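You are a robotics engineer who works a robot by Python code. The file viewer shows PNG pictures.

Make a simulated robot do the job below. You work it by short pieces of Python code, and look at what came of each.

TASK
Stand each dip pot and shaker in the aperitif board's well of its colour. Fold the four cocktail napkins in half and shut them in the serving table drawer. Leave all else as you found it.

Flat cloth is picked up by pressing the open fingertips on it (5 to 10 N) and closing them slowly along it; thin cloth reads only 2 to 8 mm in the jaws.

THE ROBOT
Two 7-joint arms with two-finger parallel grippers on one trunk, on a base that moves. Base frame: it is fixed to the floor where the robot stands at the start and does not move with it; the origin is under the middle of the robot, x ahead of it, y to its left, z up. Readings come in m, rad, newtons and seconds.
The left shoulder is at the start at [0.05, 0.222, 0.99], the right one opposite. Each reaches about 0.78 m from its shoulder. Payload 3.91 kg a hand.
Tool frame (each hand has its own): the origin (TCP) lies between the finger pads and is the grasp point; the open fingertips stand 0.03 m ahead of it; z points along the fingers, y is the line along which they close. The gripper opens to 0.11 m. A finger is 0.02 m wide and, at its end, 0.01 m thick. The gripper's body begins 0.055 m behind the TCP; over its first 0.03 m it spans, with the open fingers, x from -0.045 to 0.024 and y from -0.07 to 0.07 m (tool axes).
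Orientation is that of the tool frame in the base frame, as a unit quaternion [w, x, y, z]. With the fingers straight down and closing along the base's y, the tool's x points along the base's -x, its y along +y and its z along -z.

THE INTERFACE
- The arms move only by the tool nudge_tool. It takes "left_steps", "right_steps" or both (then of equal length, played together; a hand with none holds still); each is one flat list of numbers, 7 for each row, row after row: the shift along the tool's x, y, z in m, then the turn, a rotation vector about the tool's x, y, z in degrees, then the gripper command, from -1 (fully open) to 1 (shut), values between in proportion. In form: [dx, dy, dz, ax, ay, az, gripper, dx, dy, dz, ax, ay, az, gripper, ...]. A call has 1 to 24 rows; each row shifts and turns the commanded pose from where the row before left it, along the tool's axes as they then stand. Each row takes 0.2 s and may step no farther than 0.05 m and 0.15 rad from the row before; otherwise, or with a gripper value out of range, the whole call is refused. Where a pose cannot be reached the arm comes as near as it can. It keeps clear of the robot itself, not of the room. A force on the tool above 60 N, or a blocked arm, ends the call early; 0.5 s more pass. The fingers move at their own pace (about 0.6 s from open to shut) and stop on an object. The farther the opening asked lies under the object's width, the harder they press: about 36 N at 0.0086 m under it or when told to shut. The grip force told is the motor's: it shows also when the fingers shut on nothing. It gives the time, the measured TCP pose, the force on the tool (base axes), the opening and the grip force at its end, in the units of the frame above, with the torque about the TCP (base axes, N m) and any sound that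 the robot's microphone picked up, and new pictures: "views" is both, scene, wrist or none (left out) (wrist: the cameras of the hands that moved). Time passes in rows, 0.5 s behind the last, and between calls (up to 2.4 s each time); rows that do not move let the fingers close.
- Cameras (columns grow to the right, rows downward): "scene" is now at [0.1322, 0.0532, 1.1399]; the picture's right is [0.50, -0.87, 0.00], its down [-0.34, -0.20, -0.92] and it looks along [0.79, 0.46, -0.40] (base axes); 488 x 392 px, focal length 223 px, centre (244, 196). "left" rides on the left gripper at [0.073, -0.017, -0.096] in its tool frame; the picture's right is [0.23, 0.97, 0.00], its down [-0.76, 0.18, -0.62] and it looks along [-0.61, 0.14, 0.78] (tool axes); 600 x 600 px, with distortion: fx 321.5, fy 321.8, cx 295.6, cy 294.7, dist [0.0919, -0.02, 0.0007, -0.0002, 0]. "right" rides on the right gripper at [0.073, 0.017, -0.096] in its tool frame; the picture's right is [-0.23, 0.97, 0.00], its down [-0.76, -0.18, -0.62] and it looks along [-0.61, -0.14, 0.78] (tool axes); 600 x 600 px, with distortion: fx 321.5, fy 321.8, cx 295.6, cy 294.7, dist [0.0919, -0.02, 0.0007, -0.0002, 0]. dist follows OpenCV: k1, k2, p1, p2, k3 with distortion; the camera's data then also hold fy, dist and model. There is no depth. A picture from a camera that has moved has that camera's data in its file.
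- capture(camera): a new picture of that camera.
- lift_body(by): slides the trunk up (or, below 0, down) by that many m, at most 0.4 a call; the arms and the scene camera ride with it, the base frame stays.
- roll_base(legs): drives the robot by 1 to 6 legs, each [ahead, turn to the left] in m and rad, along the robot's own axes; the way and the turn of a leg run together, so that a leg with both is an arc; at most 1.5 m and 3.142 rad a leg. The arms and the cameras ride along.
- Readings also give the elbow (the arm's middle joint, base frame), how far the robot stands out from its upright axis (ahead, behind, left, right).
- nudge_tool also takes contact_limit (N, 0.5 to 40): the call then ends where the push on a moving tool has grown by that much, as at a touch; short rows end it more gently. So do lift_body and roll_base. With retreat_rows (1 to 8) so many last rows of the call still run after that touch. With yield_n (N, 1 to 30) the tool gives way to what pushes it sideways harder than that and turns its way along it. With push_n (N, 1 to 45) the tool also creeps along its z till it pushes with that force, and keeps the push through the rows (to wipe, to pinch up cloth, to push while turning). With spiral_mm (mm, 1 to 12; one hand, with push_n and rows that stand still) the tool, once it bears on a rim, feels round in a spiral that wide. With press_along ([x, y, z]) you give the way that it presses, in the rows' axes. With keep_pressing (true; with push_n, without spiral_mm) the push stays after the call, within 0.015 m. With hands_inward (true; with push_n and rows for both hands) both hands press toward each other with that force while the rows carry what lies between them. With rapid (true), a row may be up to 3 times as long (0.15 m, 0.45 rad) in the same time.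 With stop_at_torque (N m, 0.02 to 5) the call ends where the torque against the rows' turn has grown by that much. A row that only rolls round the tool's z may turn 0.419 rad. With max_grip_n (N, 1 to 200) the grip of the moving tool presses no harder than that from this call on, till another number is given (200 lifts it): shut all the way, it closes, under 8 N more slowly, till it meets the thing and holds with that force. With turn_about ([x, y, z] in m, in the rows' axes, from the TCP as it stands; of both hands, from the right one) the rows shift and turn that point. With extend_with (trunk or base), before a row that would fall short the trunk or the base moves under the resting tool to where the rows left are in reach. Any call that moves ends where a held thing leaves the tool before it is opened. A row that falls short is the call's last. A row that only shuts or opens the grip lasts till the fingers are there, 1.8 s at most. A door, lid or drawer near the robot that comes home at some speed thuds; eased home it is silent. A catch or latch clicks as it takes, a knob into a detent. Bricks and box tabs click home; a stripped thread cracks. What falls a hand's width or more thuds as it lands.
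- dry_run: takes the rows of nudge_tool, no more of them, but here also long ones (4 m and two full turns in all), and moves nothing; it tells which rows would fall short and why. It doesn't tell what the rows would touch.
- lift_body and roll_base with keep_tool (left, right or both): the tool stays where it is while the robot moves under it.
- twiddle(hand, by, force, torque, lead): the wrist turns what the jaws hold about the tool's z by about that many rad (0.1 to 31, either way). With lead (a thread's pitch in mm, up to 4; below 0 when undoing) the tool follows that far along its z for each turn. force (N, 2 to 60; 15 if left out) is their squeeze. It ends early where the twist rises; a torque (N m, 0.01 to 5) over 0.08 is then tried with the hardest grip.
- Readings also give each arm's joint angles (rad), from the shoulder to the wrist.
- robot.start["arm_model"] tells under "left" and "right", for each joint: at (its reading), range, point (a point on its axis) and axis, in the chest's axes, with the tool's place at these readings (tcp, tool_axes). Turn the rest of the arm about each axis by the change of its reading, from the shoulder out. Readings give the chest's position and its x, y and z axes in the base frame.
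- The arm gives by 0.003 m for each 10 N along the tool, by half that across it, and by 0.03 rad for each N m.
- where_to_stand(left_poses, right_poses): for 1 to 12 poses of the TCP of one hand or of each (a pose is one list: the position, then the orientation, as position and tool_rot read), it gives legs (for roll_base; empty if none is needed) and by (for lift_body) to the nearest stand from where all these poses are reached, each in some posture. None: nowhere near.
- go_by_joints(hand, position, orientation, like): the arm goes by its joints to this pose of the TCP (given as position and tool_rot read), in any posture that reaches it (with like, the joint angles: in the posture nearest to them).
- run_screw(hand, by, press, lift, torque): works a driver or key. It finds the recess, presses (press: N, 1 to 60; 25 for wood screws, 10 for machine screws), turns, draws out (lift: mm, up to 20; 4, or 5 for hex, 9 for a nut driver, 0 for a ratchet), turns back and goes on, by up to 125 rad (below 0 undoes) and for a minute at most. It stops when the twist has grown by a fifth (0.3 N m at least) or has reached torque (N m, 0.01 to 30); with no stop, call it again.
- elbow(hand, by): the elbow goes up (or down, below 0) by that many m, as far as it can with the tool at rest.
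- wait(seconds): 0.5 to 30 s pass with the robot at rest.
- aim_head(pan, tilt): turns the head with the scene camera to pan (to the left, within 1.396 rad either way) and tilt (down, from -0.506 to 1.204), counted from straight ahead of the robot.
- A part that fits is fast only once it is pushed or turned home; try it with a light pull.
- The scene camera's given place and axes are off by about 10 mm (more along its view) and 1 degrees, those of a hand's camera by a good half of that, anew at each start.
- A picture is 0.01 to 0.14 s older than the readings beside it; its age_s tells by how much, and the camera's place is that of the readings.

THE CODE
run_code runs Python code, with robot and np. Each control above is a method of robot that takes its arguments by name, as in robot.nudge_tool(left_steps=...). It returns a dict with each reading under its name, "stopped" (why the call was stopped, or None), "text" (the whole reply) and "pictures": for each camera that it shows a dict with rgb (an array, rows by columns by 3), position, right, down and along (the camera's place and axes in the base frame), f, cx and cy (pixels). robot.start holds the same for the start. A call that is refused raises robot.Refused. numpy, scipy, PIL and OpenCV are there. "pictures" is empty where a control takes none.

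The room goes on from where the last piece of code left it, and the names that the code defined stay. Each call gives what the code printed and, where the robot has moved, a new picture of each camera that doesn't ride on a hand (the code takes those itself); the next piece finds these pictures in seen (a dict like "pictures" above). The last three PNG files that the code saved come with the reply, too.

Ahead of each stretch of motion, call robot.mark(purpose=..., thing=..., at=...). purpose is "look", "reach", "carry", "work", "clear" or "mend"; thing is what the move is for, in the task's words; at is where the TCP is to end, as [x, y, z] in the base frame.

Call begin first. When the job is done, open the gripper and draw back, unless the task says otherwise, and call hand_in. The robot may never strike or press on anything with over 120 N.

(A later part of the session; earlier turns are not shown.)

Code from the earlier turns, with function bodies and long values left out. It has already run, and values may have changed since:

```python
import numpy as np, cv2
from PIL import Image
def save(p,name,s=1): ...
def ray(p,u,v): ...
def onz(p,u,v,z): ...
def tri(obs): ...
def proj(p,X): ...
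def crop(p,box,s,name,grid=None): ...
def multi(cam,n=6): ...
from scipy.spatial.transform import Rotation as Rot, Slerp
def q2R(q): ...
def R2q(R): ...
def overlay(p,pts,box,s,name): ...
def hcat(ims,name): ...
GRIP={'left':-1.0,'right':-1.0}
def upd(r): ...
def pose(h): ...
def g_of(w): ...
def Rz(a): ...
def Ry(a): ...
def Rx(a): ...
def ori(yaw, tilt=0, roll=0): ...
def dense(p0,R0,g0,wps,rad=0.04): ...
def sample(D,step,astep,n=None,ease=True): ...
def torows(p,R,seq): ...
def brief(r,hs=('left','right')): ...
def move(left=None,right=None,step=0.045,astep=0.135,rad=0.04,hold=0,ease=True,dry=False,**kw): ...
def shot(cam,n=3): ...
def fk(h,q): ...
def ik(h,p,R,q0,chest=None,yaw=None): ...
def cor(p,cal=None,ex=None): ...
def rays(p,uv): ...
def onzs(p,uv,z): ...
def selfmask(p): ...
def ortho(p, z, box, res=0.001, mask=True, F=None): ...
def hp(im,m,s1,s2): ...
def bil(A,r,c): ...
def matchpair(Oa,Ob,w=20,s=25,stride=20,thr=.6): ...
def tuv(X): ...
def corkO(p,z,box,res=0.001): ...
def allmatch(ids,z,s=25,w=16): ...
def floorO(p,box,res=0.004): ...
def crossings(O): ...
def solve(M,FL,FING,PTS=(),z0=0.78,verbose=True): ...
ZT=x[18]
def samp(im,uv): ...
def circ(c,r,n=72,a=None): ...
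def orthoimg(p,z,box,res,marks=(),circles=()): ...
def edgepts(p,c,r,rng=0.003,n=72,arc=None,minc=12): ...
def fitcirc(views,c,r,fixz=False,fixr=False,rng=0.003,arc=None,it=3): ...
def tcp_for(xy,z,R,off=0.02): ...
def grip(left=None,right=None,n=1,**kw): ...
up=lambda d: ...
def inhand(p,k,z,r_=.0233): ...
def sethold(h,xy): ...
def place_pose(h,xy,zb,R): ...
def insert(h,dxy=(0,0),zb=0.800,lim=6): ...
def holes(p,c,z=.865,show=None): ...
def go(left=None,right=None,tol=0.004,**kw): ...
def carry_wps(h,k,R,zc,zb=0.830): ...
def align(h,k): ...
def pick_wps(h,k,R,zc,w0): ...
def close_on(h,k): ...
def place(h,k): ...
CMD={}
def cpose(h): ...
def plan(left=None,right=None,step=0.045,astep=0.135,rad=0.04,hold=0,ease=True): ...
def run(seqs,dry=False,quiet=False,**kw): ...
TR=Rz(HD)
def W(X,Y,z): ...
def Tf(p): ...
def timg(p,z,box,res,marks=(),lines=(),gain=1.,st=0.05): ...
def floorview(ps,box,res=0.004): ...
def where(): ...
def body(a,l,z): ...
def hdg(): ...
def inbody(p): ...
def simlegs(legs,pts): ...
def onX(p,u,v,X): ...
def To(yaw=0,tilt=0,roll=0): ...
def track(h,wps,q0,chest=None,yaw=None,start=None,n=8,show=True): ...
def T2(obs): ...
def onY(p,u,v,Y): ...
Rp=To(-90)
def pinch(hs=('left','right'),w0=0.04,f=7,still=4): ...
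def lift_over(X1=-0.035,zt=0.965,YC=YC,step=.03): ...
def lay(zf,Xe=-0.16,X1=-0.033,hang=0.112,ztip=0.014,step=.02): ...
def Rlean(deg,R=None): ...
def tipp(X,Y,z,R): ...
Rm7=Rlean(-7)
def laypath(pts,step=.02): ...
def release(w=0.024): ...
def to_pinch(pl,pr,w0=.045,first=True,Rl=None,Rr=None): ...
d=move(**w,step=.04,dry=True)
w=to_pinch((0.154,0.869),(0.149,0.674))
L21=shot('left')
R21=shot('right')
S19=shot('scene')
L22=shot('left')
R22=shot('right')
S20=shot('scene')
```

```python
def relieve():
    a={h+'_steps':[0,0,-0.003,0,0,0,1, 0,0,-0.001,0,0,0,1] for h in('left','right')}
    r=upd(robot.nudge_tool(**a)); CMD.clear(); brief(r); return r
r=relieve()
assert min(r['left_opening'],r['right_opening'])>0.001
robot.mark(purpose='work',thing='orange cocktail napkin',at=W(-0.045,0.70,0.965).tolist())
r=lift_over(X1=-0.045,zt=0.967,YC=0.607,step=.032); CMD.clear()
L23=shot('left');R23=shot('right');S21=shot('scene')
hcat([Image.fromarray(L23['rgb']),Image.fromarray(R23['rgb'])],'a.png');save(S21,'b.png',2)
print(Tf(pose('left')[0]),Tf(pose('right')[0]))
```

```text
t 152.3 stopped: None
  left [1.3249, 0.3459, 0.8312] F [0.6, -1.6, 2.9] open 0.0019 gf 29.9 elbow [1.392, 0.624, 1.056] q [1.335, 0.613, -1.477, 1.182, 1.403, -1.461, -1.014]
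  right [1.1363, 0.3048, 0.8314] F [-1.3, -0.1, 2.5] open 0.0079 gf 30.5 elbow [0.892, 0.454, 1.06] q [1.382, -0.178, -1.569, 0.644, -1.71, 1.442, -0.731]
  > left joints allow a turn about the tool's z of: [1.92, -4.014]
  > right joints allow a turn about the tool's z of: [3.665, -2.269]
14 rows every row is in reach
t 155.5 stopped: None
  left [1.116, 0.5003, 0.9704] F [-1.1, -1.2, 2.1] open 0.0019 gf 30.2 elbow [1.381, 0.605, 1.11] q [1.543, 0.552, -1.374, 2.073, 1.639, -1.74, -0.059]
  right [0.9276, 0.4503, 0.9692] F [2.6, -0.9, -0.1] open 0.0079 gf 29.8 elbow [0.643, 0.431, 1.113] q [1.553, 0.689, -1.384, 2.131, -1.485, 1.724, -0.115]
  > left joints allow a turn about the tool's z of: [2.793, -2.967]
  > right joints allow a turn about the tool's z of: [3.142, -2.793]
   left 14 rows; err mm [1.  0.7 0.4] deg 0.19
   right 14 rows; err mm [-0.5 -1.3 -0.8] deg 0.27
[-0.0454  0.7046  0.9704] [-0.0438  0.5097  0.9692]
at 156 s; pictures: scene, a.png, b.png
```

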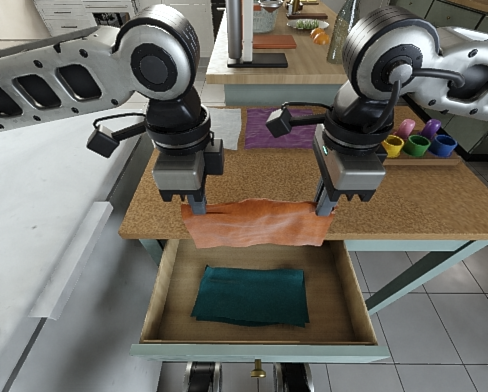

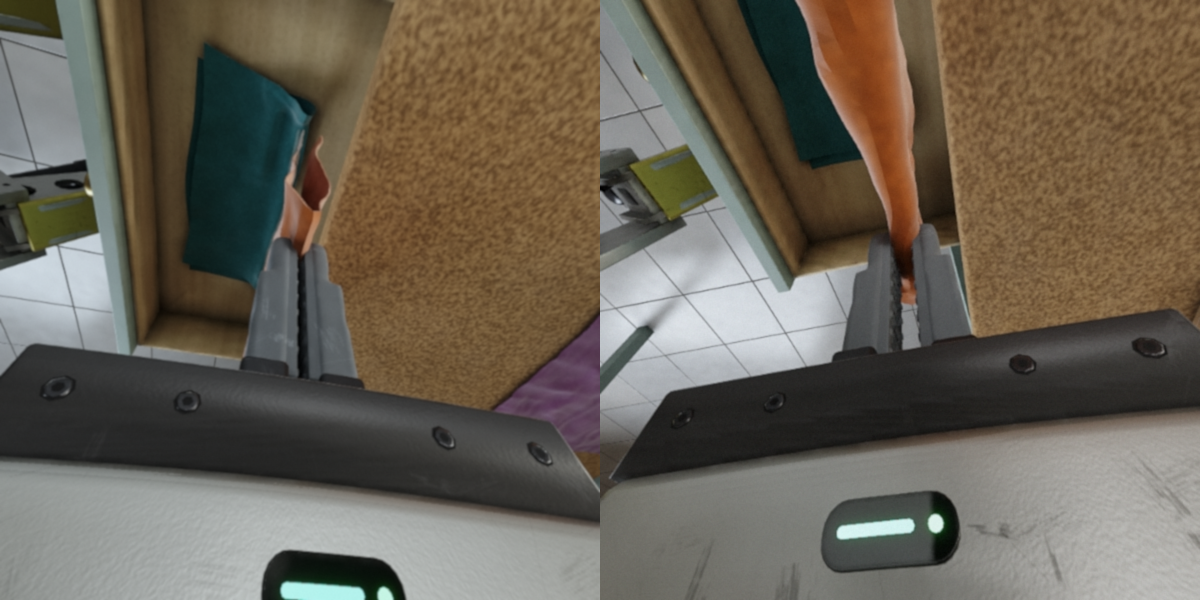

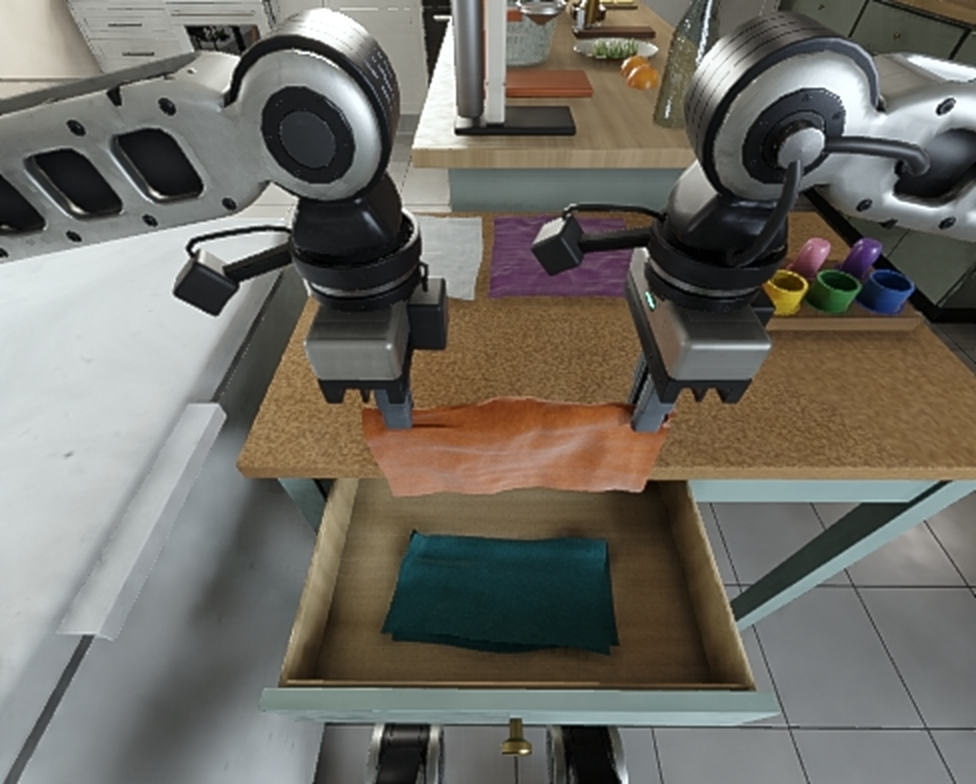

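```python
print('teal crease corner',T2([(L23,316,105),(S21,206,265.5)]),'free corner',T2([(L23,205,42),(S21,191.7,316)]))
robot.mark(purpose='carry',thing='orange cocktail napkin',at=W(-0.16,0.70,0.73).tolist())
r=laypath([(-0.043,0.822,0),(-0.085,0.785,0),(-0.15,0.706,0),(-0.161,0.70,0)])
L24=shot('left');R24=shot('right');S22=shot('scene')
hcat([Image.fromarray(L24['rgb']),Image.fromarray(R24['rgb'])],'a.png')
hcat([timg(p,.692,(-.22,.05,.43,.8),.0007,gain=1.4) for p in(S22,L24,R24)],'c.png')
```

```text
teal crease corner (array([-0.0304,  0.7278,  0.6874]), array([2.2, 2.2])) free corner (array([-0.1428,  0.7484,  0.6773]), array([2.8, 2.8]))
16 rows every row is in reach
t 159.8 stopped: None
  left [1.0863, 0.612, 0.73] F [-3.4, -3.5, 2.5] open 0.0019 gf 29.7 elbow [1.369, 0.645, 0.971] q [1.018, 0.548, -1.84, 2.199, 0.855, -1.435, 0.185]
  right [0.8978, 0.5639, 0.7298] F [1.5, -1.9, -0.7] open 0.0077 gf 29.1 elbow [0.633, 0.469, 0.981] q [1.011, 0.686, -1.845, 2.26, -2.313, 1.408, 0.138]
  > left joints allow a turn about the tool's z of: [3.665, -3.665]
  > right joints allow a turn about the tool's z of: [3.665, -3.665]
   left 16 rows; err mm [-0.9 -0.3  0. ] deg 0.27
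   right 16 rows; err mm [-0.7  0.1 -0.2] deg 0.37
at 160 s; pictures: scene, a.png, c.png
```

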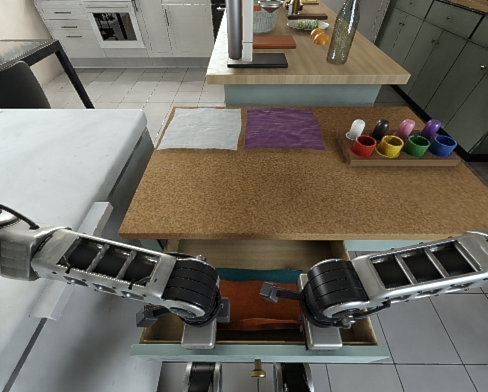

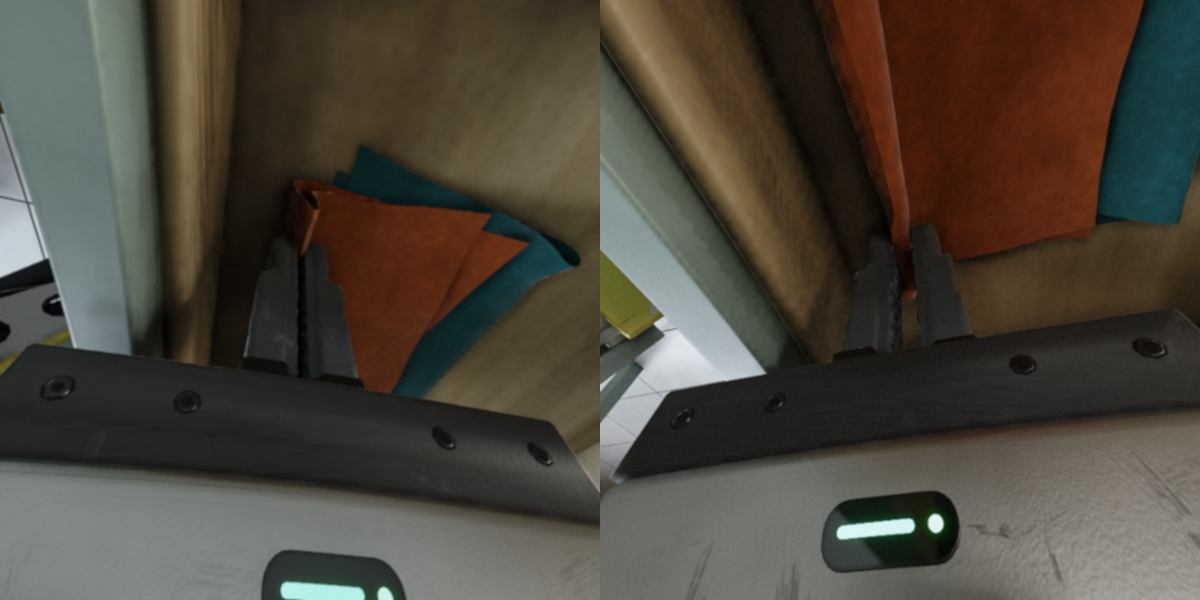

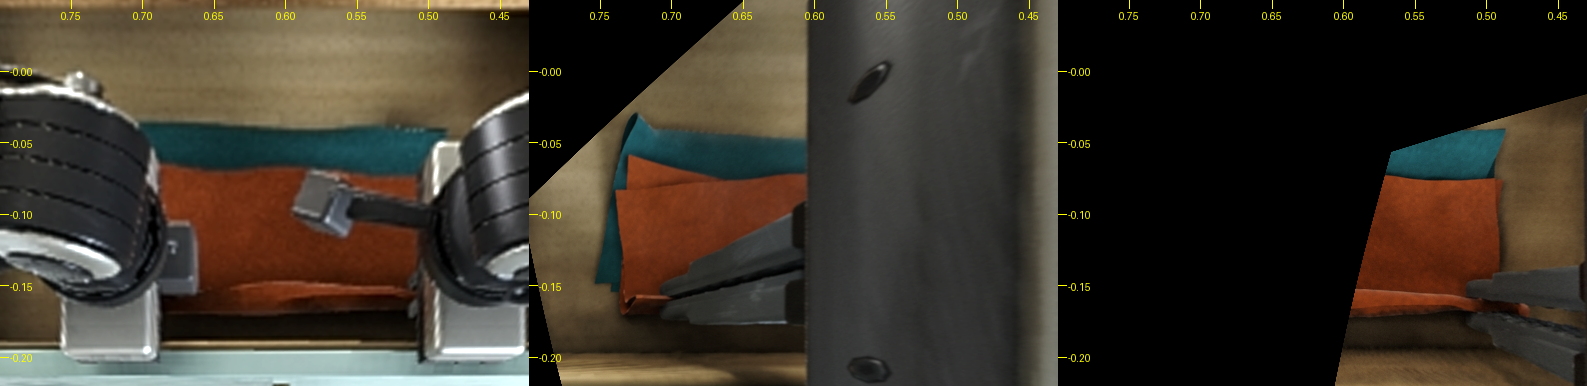

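```python
Rd=To(0,36)
def edge_pose(X,Y,z,R): return W(X,Y,z)-R[:,2]*0.03-R[:,0]*0.01
def drag_wps():
    w={}
    for h,Y in(('left',0.777),('right',0.508)):
        p0,R0_=cpose(h); P_=edge_pose(0.326,Y,ZT+0.007,Rd); q=Tf(p0)
        w[h]=[(W(q[0]+.02,q[1],0.82),R0_,GRIP[h],.03),(W(-0.04,(2*q[1]+Y)/3,0.905),To(-70,6),GRIP[h],.06),(P_+up(.045)+TR@np.array([-.025,0,0]),Rd,-1.0,.03),(P_,Rd)]
    return w
w=drag_wps()
d=move(**{h:v+[(v[-1][0]+TR@np.array([-.277,0,0]),Rd)] for h,v in w.items()},dry=True)
assert 'every row is in reach' in d['text']
robot.mark(purpose='clear',thing='orange cocktail napkin',at=(pose('left')[0]+up(.1)).tolist())
release(); w=drag_wps()
robot.mark(purpose='reach',thing='white and purple cocktail napkins',at=w['left'][-1][0].tolist())
r=go(**w,step=.043,tol=.005)
L25=shot('left');R25=shot('right');S23=shot('scene')
hcat([Image.fromarray(L25['rgb']),Image.fromarray(R25['rgb'])],'a.png')
timg(S23,.692,(-.22,.05,.38,.83),.0005,gain=1.4).save('b.png')
hcat([timg(L25,ZT+.003,(.25,.6,.6,.95),.0007),timg(R25,ZT+.003,(.25,.6,.33,.68),.0007)],'c.png')
```

```text
23 rows every row is in reach
t 160.5 stopped: None
  left [1.0862, 0.6124, 0.7299] F [-2.2, -2.3, 2.5] open 0.0238 gf 0.1 elbow [1.369, 0.645, 0.971] q [1.018, 0.548, -1.84, 2.199, 0.853, -1.436, 0.187]
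  right [0.8977, 0.5638, 0.7298] F [0.3, -2.3, -0.7] open 0.0238 gf 0.1 elbow [0.633, 0.469, 0.981] q [1.011, 0.686, -1.845, 2.26, -2.313, 1.41, 0.138]
  > left joints allow a turn about the tool's z of: [3.665, -3.665]
  > right joints allow a turn about the tool's z of: [3.665, -3.665]
18 rows every row is in reach
t 164.6 stopped: None
  left [1.2765, 0.1684, 0.8337] F [-1.2, -0.7, 1.4] open 0.1099 gf 0.1 elbow [1.286, 0.56, 1.028] q [1.258, 0.185, -1.3, 0.661, 0.892, -0.902, 0.579]
  right [1.0147, 0.1009, 0.8345] F [1.6, -1.0, -0.3] open 0.1099 gf 0.0 elbow [0.806, 0.423, 1.054] q [1.374, 0.129, -1.665, 0.628, -1.993, 0.826, -2.431]
  > left joints allow a turn about the tool's z of: [3.665, -2.618]
  > right joints allow a turn about the tool's z of: [5.76, -0.524]
   left 18 rows; err mm [ 0.4  0.6 -2.3] deg 0.32
   right 18 rows; err mm [-0.8 -0.  -1.5] deg 0.47
at 165 s; pictures: scene, a.png, b.png, c.png
```

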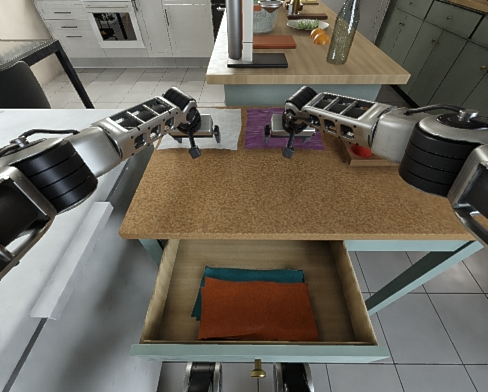

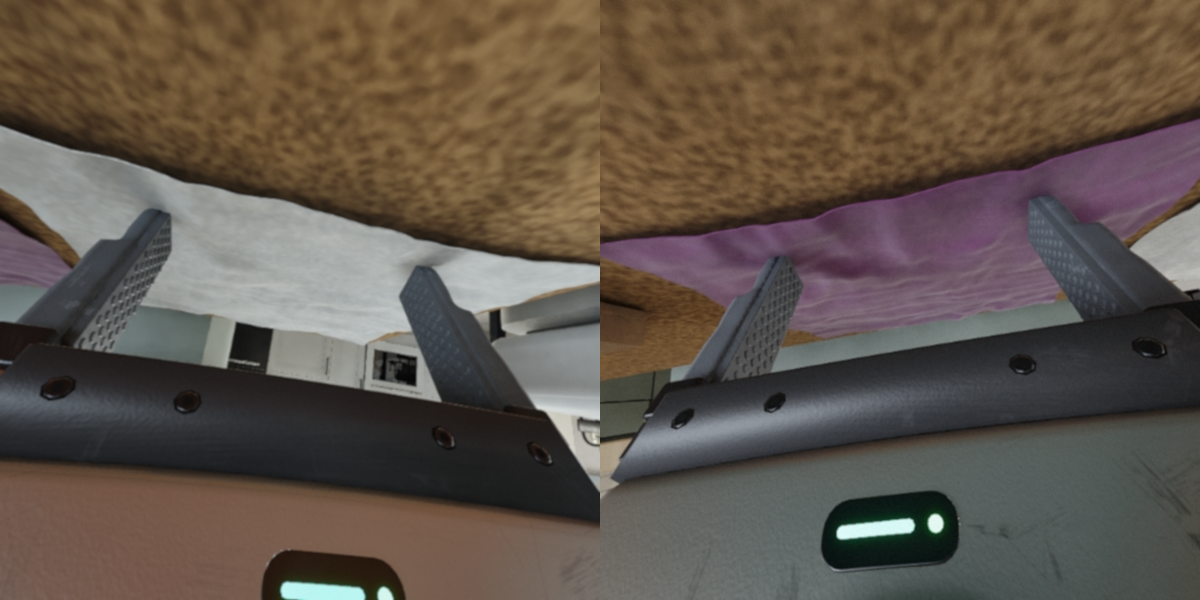

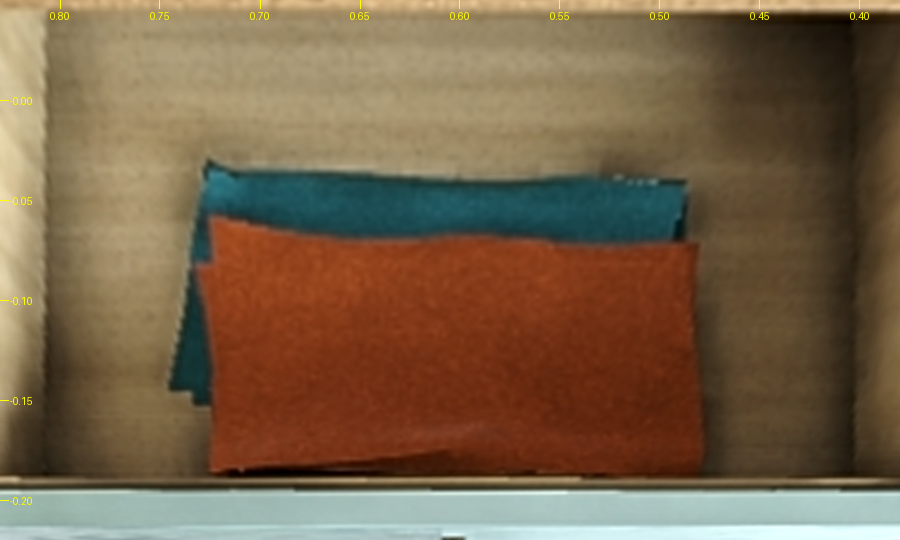

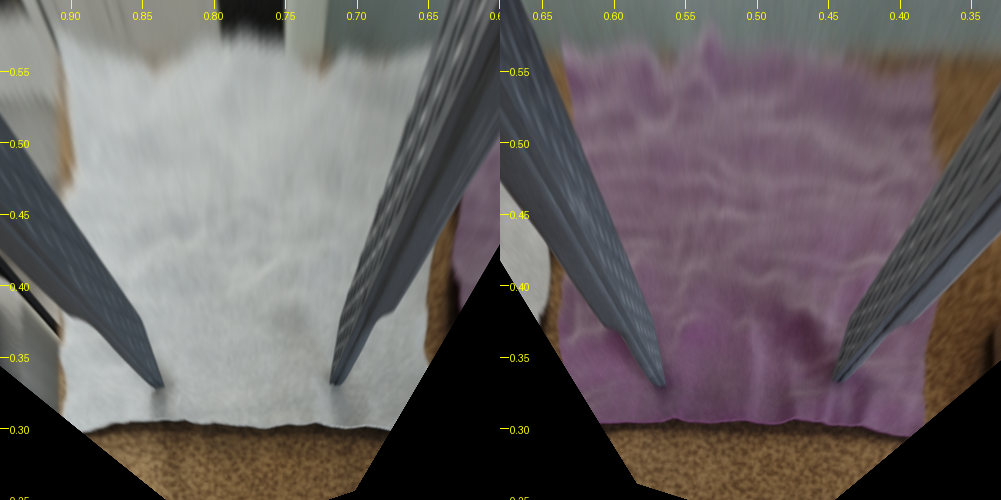

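```python
def drag(dist,step=.018,f=7,still=2,hs=('left','right')):
    n=int(np.ceil(dist/step)); a={}
    for h in hs:
        R=cpose(h)[1]; v=R.T@(TR@np.array([-dist/n,0,0]))
        a[h+'_steps']=[0,0,0,0,0,0,-1]*still+[float(v[0]),float(v[1]),float(v[2]),0,0,0,-1]*n
    r=upd(robot.nudge_tool(**a,push_n=f,press_along=[float(x) for x in Rd.T@np.array([0,0,-1.])])); CMD.clear(); brief(r,hs); print([Tf(pose(h)[0]) for h in hs]); return r
robot.mark(purpose='work',thing='white and purple cocktail napkins',at=(pose('left')[0]+TR@np.array([-.277,0,0])).tolist())
r=drag(0.075,step=.015)
L26=shot('left');R26=shot('right')
hcat([timg(L26,ZT+.003,(.18,.53,.6,.95),.0007),timg(R26,ZT+.003,(.18,.53,.33,.68),.0007)],'c.png')
```

```text
t 166.5 stopped: None
  left [1.2576, 0.2396, 0.8311] F [2.1, -7.2, 6.6] open 0.1099 gf 0.1 elbow [1.354, 0.608, 1.008] q [1.155, 0.459, -1.323, 1.267, 0.712, -1.072, 0.906]
  right [0.9981, 0.1709, 0.8312] F [1.4, -8.9, 7.2] open 0.1099 gf 0.0 elbow [0.728, 0.416, 1.065] q [1.407, 0.393, -1.756, 1.237, -2.243, 0.935, -1.99]
  > left joints allow a turn about the tool's z of: [4.363, -2.967]
  > right joints allow a turn about the tool's z of: [5.411, -1.222]
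[array([0.2423, 0.7769, 0.8311]), array([0.2443, 0.5085, 0.8312])]
at 166 s; pictures: scene, c.png
```

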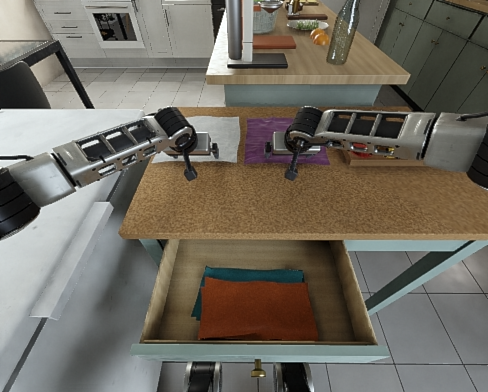

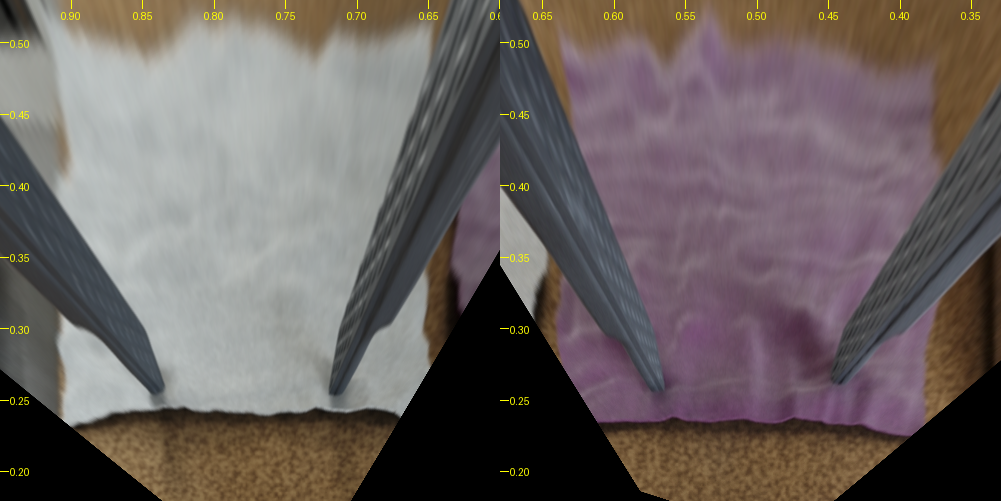

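```python
r=drag(0.212,step=.018,f=8,still=1)
L27=shot('left');R27=shot('right');S24=shot('scene',6)
hcat([timg(L27,ZT+.003,(-.02,.33,.6,.95),.0007),timg(R27,ZT+.003,(-.02,.33,.33,.68),.0007)],'c.png')
timg(S24,ZT+.003,(-.02,.33,.33,.96),.0006).save('b.png')
```

```text
t 169.5 stopped: None
  left [1.2049, 0.4438, 0.8311] F [-0.8, -7.3, 8.9] open 0.1099 gf 0.1 elbow [1.42, 0.71, 0.982] q [0.895, 0.819, -1.34, 2.204, 0.421, -1.447, 1.342]
  right [0.9461, 0.3758, 0.8312] F [2.3, -7.7, 6.3] open 0.1099 gf 0.1 elbow [0.642, 0.437, 1.056] q [1.351, 0.684, -1.84, 2.168, -2.608, 1.375, -1.445]
  > left joints allow a turn about the tool's z of: [5.236, -2.793]
  > right joints allow a turn about the tool's z of: [4.887, -2.094]
[array([0.0314, 0.7767, 0.8311]), array([0.0329, 0.5091, 0.8312])]
at 170 s; pictures: scene, c.png, b.png
```

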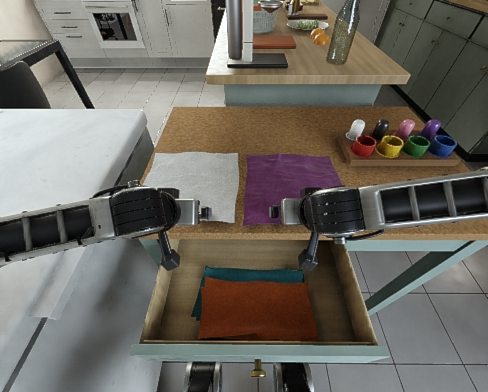

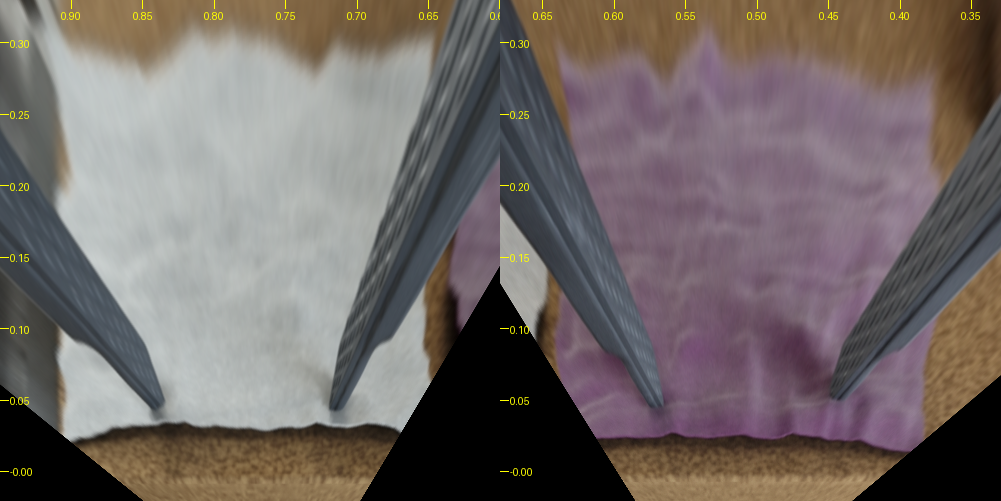

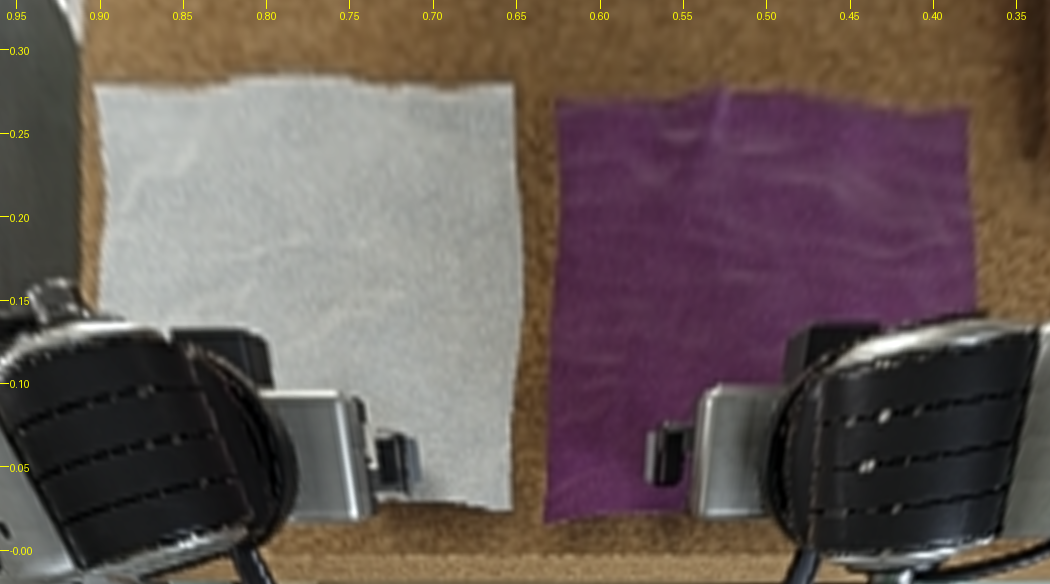

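```python
tg={'left':(0.138,0.600),'right':(0.134,0.405)}
w={}
for h in tg:
    p0,R0_=cpose(h); P_=tipp(*tg[h],ZT+0.009,Rp)
    w[h]=[(p0+up(.04),R0_,-1.0,.02),(P_+up(.04),Rp,g_of(.043),.03),(P_,Rp)]
robot.mark(purpose='reach',thing='purple cocktail napkin',at=w['left'][-1][0].tolist())
r=go(**w,step=.04,tol=.007); CMD.clear()
print(Tf(pose('left')[0]),Tf(pose('right')[0]))
L28=shot('left');R28=shot('right');S25=shot('scene',6)
hcat([timg(p,ZT+.003,(-.02,.32,.33,.69),.0007,marks=list(tg.values())) for p in(L28,R28)],'a.png')
timg(S25,ZT+.003,(-.02,.33,.33,.96),.0006).save('b.png')
```

```text
16 rows every row is in reach
t 173.1 stopped: None
  left [1.0597, 0.299, 0.8317] F [-0.6, -0.4, 1.5] open 0.0439 gf 0.1 elbow [1.217, 0.537, 1.043] q [1.319, -0.056, -1.435, 0.857, 1.297, -1.529, -0.677]
  right [0.868, 0.2556, 0.8319] F [1.3, -1.5, 1.3] open 0.0437 gf 0.0 elbow [0.648, 0.437, 1.046] q [1.281, 0.661, -1.412, 1.354, -1.778, 1.513, -0.876]
  > left joints allow a turn about the tool's z of: [2.269, -3.665]
  > right joints allow a turn about the tool's z of: [3.84, -2.094]
   left 16 rows; err mm [-0.6  2.3 -6.1] deg 1.03
   right 16 rows; err mm [-2.4  3.6 -5.9] deg 0.96
Traceback (most recent call last):
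  File "code66", line 8, in <module>
    r=go(**w,step=.04,tol=.007); CMD.clear()
  File "code24", line 10, in go
    if w: assert np.linalg.norm(pose(h)[0]-w[-1][0])<tol,h+' short'
                 ^^^^^^^^^^^^^^^^^^^^^^^^^^^^^^^^^^^^^^^
AssertionError: right short
at 173 s; pictures: scene
```

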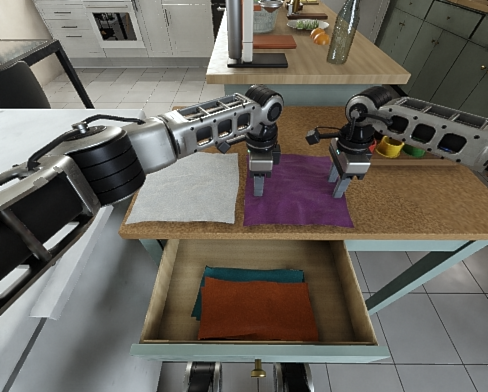

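```python
CMD.clear()
for h in('left','right'):
    p,R=pose(h); print(h,Tf(p),'tip',Tf(p+R[:,2]*.03),'z axis',TR.T@R[:,2])
L28=shot('left');R28=shot('right');S25=shot('scene',6)
hcat([timg(p,ZT+.003,(-.02,.32,.33,.69),.0007,marks=list(tg.values())) for p in(L28,R28)],'a.png')
timg(S25,ZT+.003,(-.02,.33,.33,.96),.0006).save('b.png')
```

```text
left [0.1356 0.6    0.8317] tip [0.135  0.6001 0.8017] z axis [-0.0179  0.0023 -0.9998]
right [0.1299 0.4036 0.8319] tip [0.1295 0.4035 0.8019] z axis [-0.0164 -0.0019 -0.9999]
at 173 s; pictures: a.png, b.png
```

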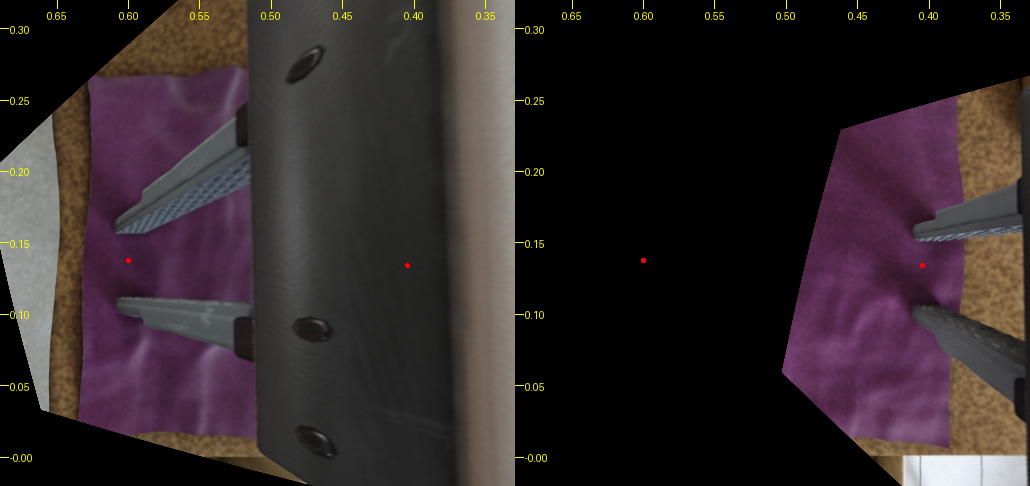

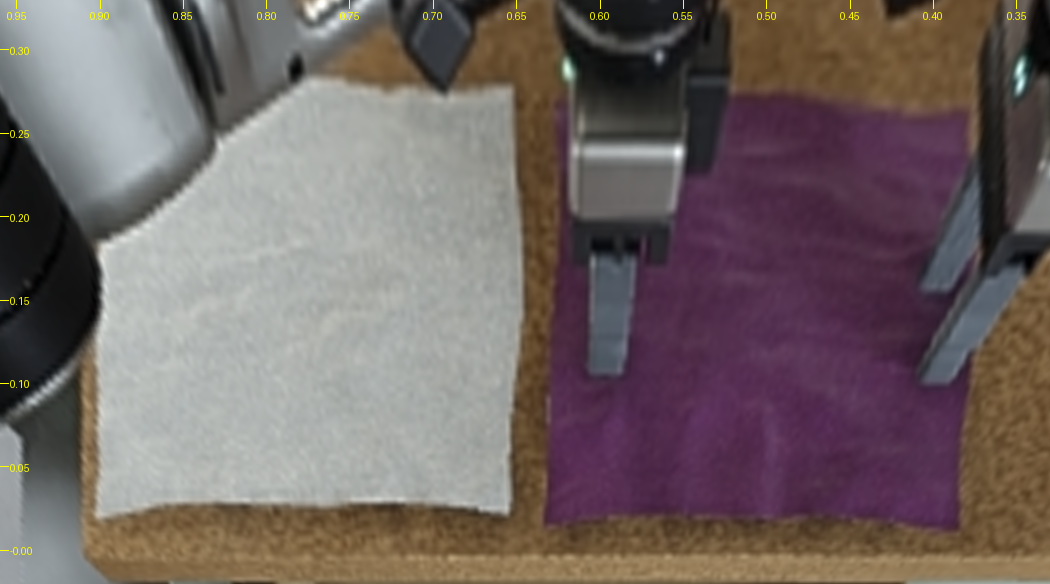

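```python
def pinch(hs=('left','right'),w0=0.04,f=9.5,still=3,level=True):
    ws=[w0]*still+[w for w in(0.037,0.03,0.023,0.016,0.008) if w<w0-.005]+[0,0]; a={}
    for h in hs:
        rows=[[0,0,0,0,0,0,g_of(w)] for w in ws]
        if level: rows[0][3:6]=[float(x) for x in np.degrees(Rot.from_matrix(pose(h)[1].T@Rp).as_rotvec())]
        a[h+'_steps']=[x for row in rows for x in row]
    r=upd(robot.nudge_tool(**a,push_n=f))
    for h in hs: GRIP[h]=1.0; CMD.pop(h,None)
    brief(r,hs); print([Tf(pose(h)[0]) for h in hs]); return r
robot.mark(purpose='work',thing='purple cocktail napkin',at=pose('left')[0].tolist())
r=pinch(w0=.0438)
if r['stopped'] and 'held thing' in r['stopped'] and min(r['left_opening'],r['right_opening'])>.015:
    r=pinch(w0=min(r['left_opening'],r['right_opening']),still=2,level=False)
L29=shot('left');R29=shot('right');S26=shot('scene')
hcat([timg(p,ZT+.003,(-.02,.32,.33,.69),.0007) for p in(S26,L29,R29)],'a.png')
hcat([Image.fromarray(L29['rgb']),Image.fromarray(R29['rgb'])],'b.png')
```

```text
t 176.5 stopped: None
  left [1.0584, 0.3003, 0.8311] F [-2.0, 2.7, 9.2] open 0.0019 gf 22.8 elbow [1.22, 0.538, 1.041] q [1.312, -0.044, -1.436, 0.885, 1.283, -1.517, -0.663]
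  right [0.8687, 0.2569, 0.8314] F [-0.2, 0.7, 9.0] open 0.0019 gf 24.4 elbow [0.647, 0.438, 1.045] q [1.278, 0.667, -1.414, 1.372, -1.794, 1.501, -0.867]
  > left joints allow a turn about the tool's z of: [2.269, -3.84]
  > right joints allow a turn about the tool's z of: [4.189, -2.094]
[array([0.134 , 0.5991, 0.8311]), array([0.1289, 0.4046, 0.8314])]
at 177 s; pictures: scene, a.png, b.png
```

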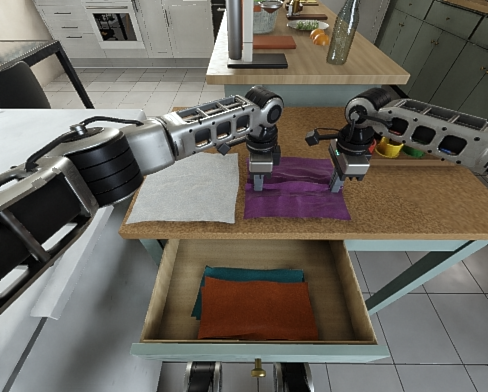

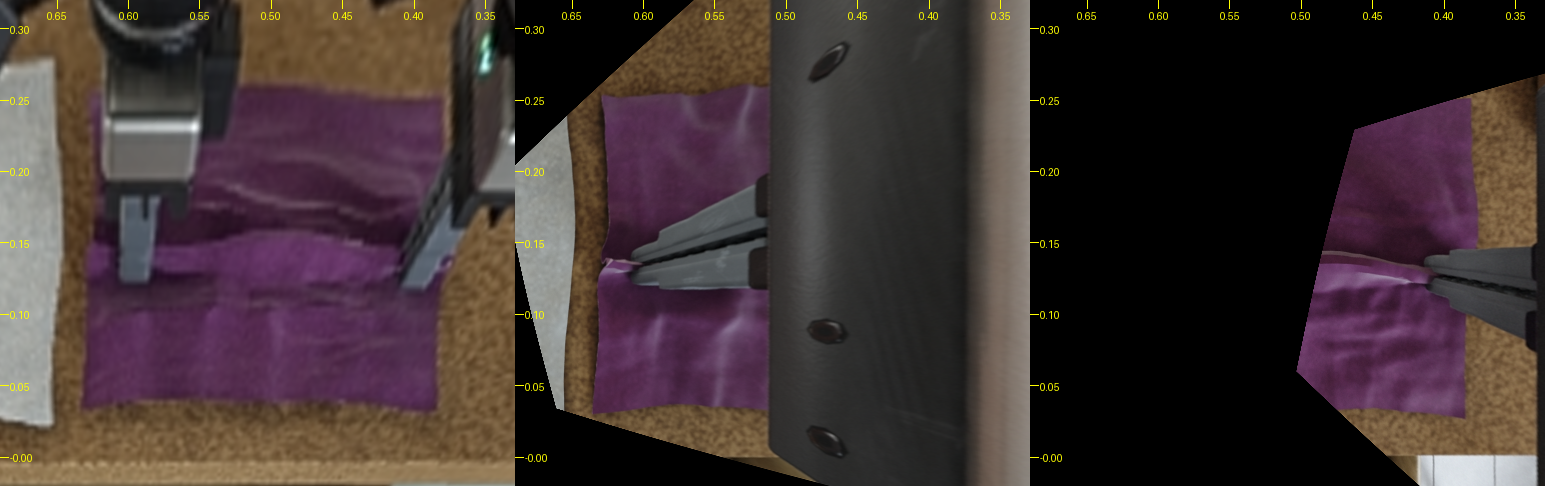

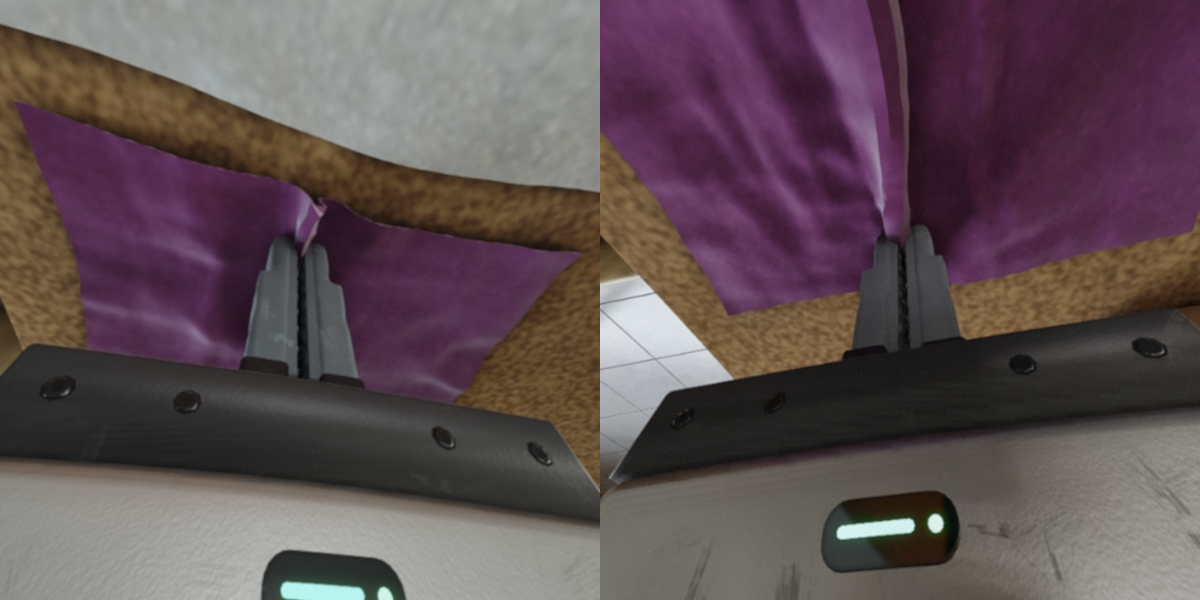

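```python
a,b=Tf(pose('left')[0]),Tf(pose('right')[0]); hw=np.linalg.norm((a-b)[:2])/2; w={}
for h,s,q in(('left',1,a),('right',-1,b)):
    w[h]=[(W(q[0],q[1],0.975),Rp,None,.035),(W(-0.045,0.607+s*hw,0.972),Rp,None,.05),(tipp(-0.165,0.607+s*hw,0.843,Rm7),Rm7)]
robot.mark(purpose='work',thing='purple cocktail napkin',at=w['left'][-1][0].tolist())
r=go(**w,step=.028,tol=.008); CMD.clear()
print(Tf(pose('left')[0]),Tf(pose('right')[0]))
L30=shot('left');R30=shot('right');S27=shot('scene')
hcat([Image.fromarray(L30['rgb']),Image.fromarray(R30['rgb'])],'a.png');save(S27,'b.png',2)
```

```text
19 rows every row is in reach
t 180.8 stopped: None
  left [1.0865, 0.6118, 0.8683] F [0.0, -2.1, 1.6] open 0.0019 gf 22.1 elbow [1.379, 0.617, 1.038] q [1.279, 0.559, -1.548, 2.372, 1.428, -1.628, 0.229]
  right [0.8985, 0.5626, 0.8691] F [-0.2, -2.0, 0.1] open 0.0019 gf 25.0 elbow [0.631, 0.444, 1.044] q [1.271, 0.721, -1.536, 2.445, -1.714, 1.614, 0.157]
  > left joints allow a turn about the tool's z of: [3.142, -2.793]
  > right joints allow a turn about the tool's z of: [2.793, -3.142]
   left 19 rows; err mm [-0.4 -0.7 -4.5] deg 0.31
   right 19 rows; err mm [ 0.1 -1.5 -3.7] deg 0.45
[-0.1607  0.7038  0.8683] [-0.1598  0.5094  0.8691]
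at 181 s; pictures: scene, a.png, b.png
```

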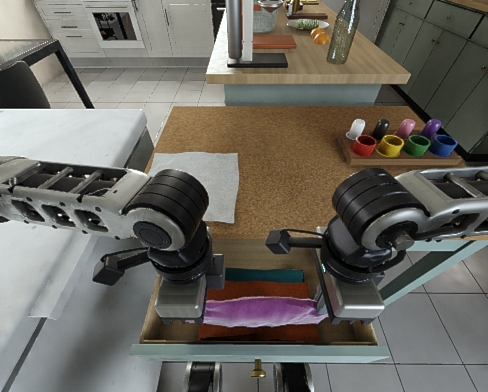

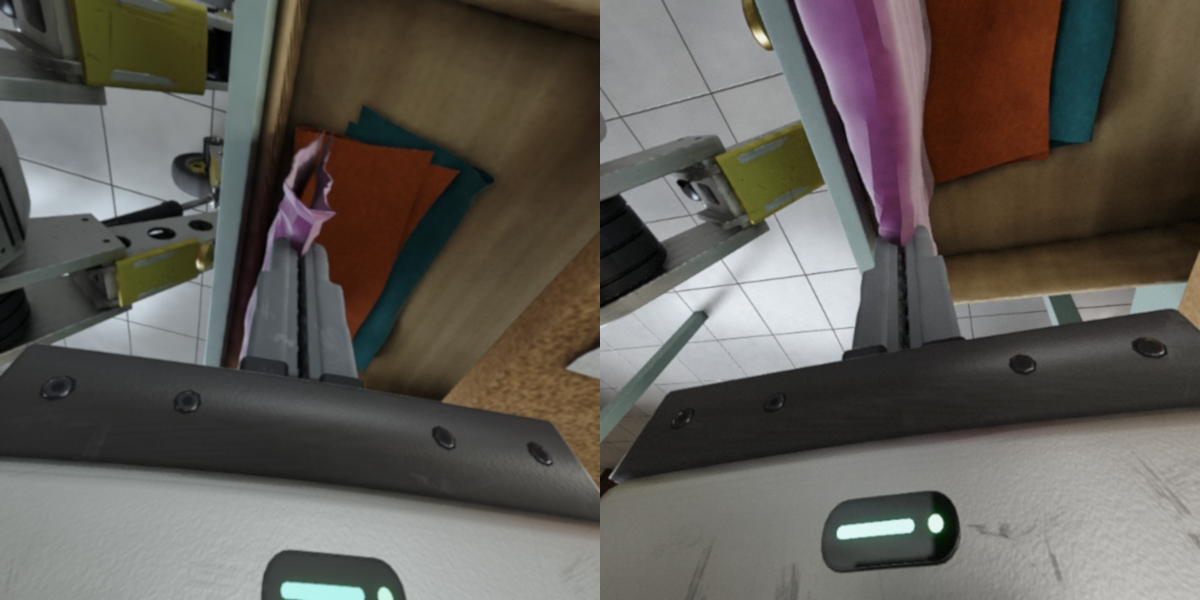

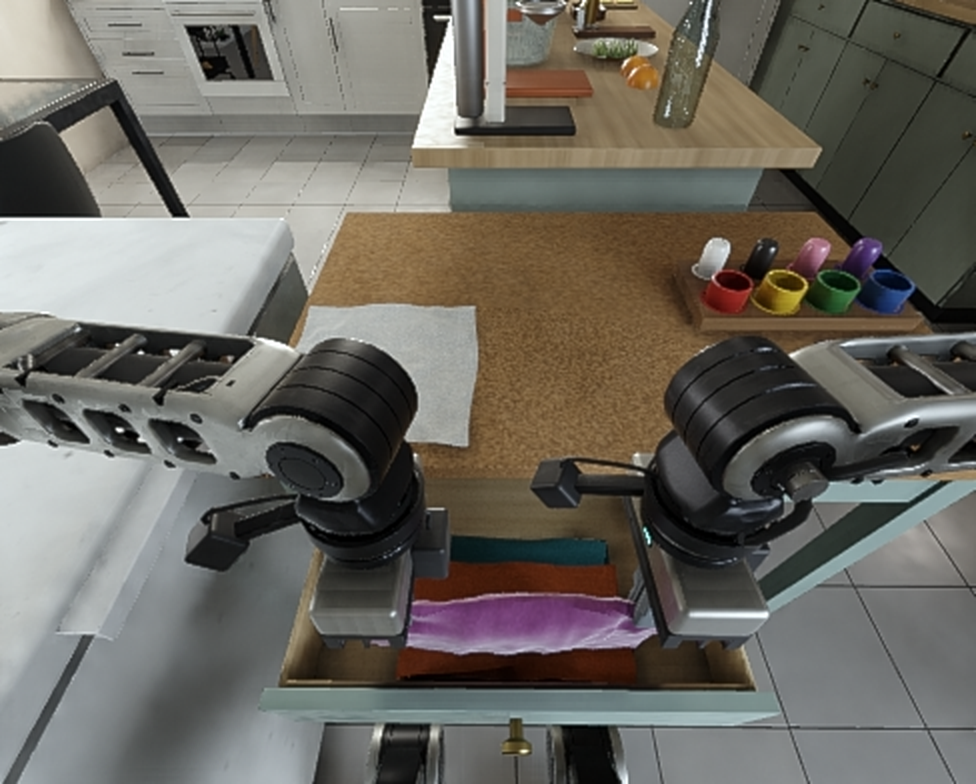

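```python
robot.mark(purpose='carry',thing='purple cocktail napkin',at=W(-0.058,0.70,0.737).tolist())
r=laypath([(-0.166,0.816,-7),(-0.125,0.784,-2),(-0.066,0.714,7),(-0.054,0.707,8)])
L31=shot('left');R31=shot('right');S28=shot('scene',6)
hcat([Image.fromarray(L31['rgb']),Image.fromarray(R31['rgb'])],'a.png')
hcat([timg(p,.697,(-.22,.05,.43,.8),.0007,gain=1.4) for p in(S28,L31,R31)],'c.png')
timg(S28,ZT+.003,(-.02,.33,.6,.96),.0006).save('b.png')
```

```text
10 rows every row is in reach
t 183.8 stopped: None
  left [1.1123, 0.5121, 0.7365] F [-0.9, -0.5, 2.1] open 0.0019 gf 21.7 elbow [1.371, 0.63, 0.996] q [1.122, 0.541, -1.777, 1.998, 0.88, -1.351, 0.01]
  right [0.924, 0.4634, 0.7362] F [-1.0, 0.1, -0.1] open 0.0019 gf 24.5 elbow [0.641, 0.457, 0.999] q [1.094, 0.668, -1.752, 2.054, -2.279, 1.342, -0.045]
  > left joints allow a turn about the tool's z of: [3.491, -4.014]
  > right joints allow a turn about the tool's z of: [3.665, -3.491]
   left 10 rows; err mm [ 0.3 -0.4 -0.2] deg 0.37
   right 10 rows; err mm [ 0.2 -0.7 -0.5] deg 0.23
at 184 s; pictures: scene, a.png, c.png, b.png
```

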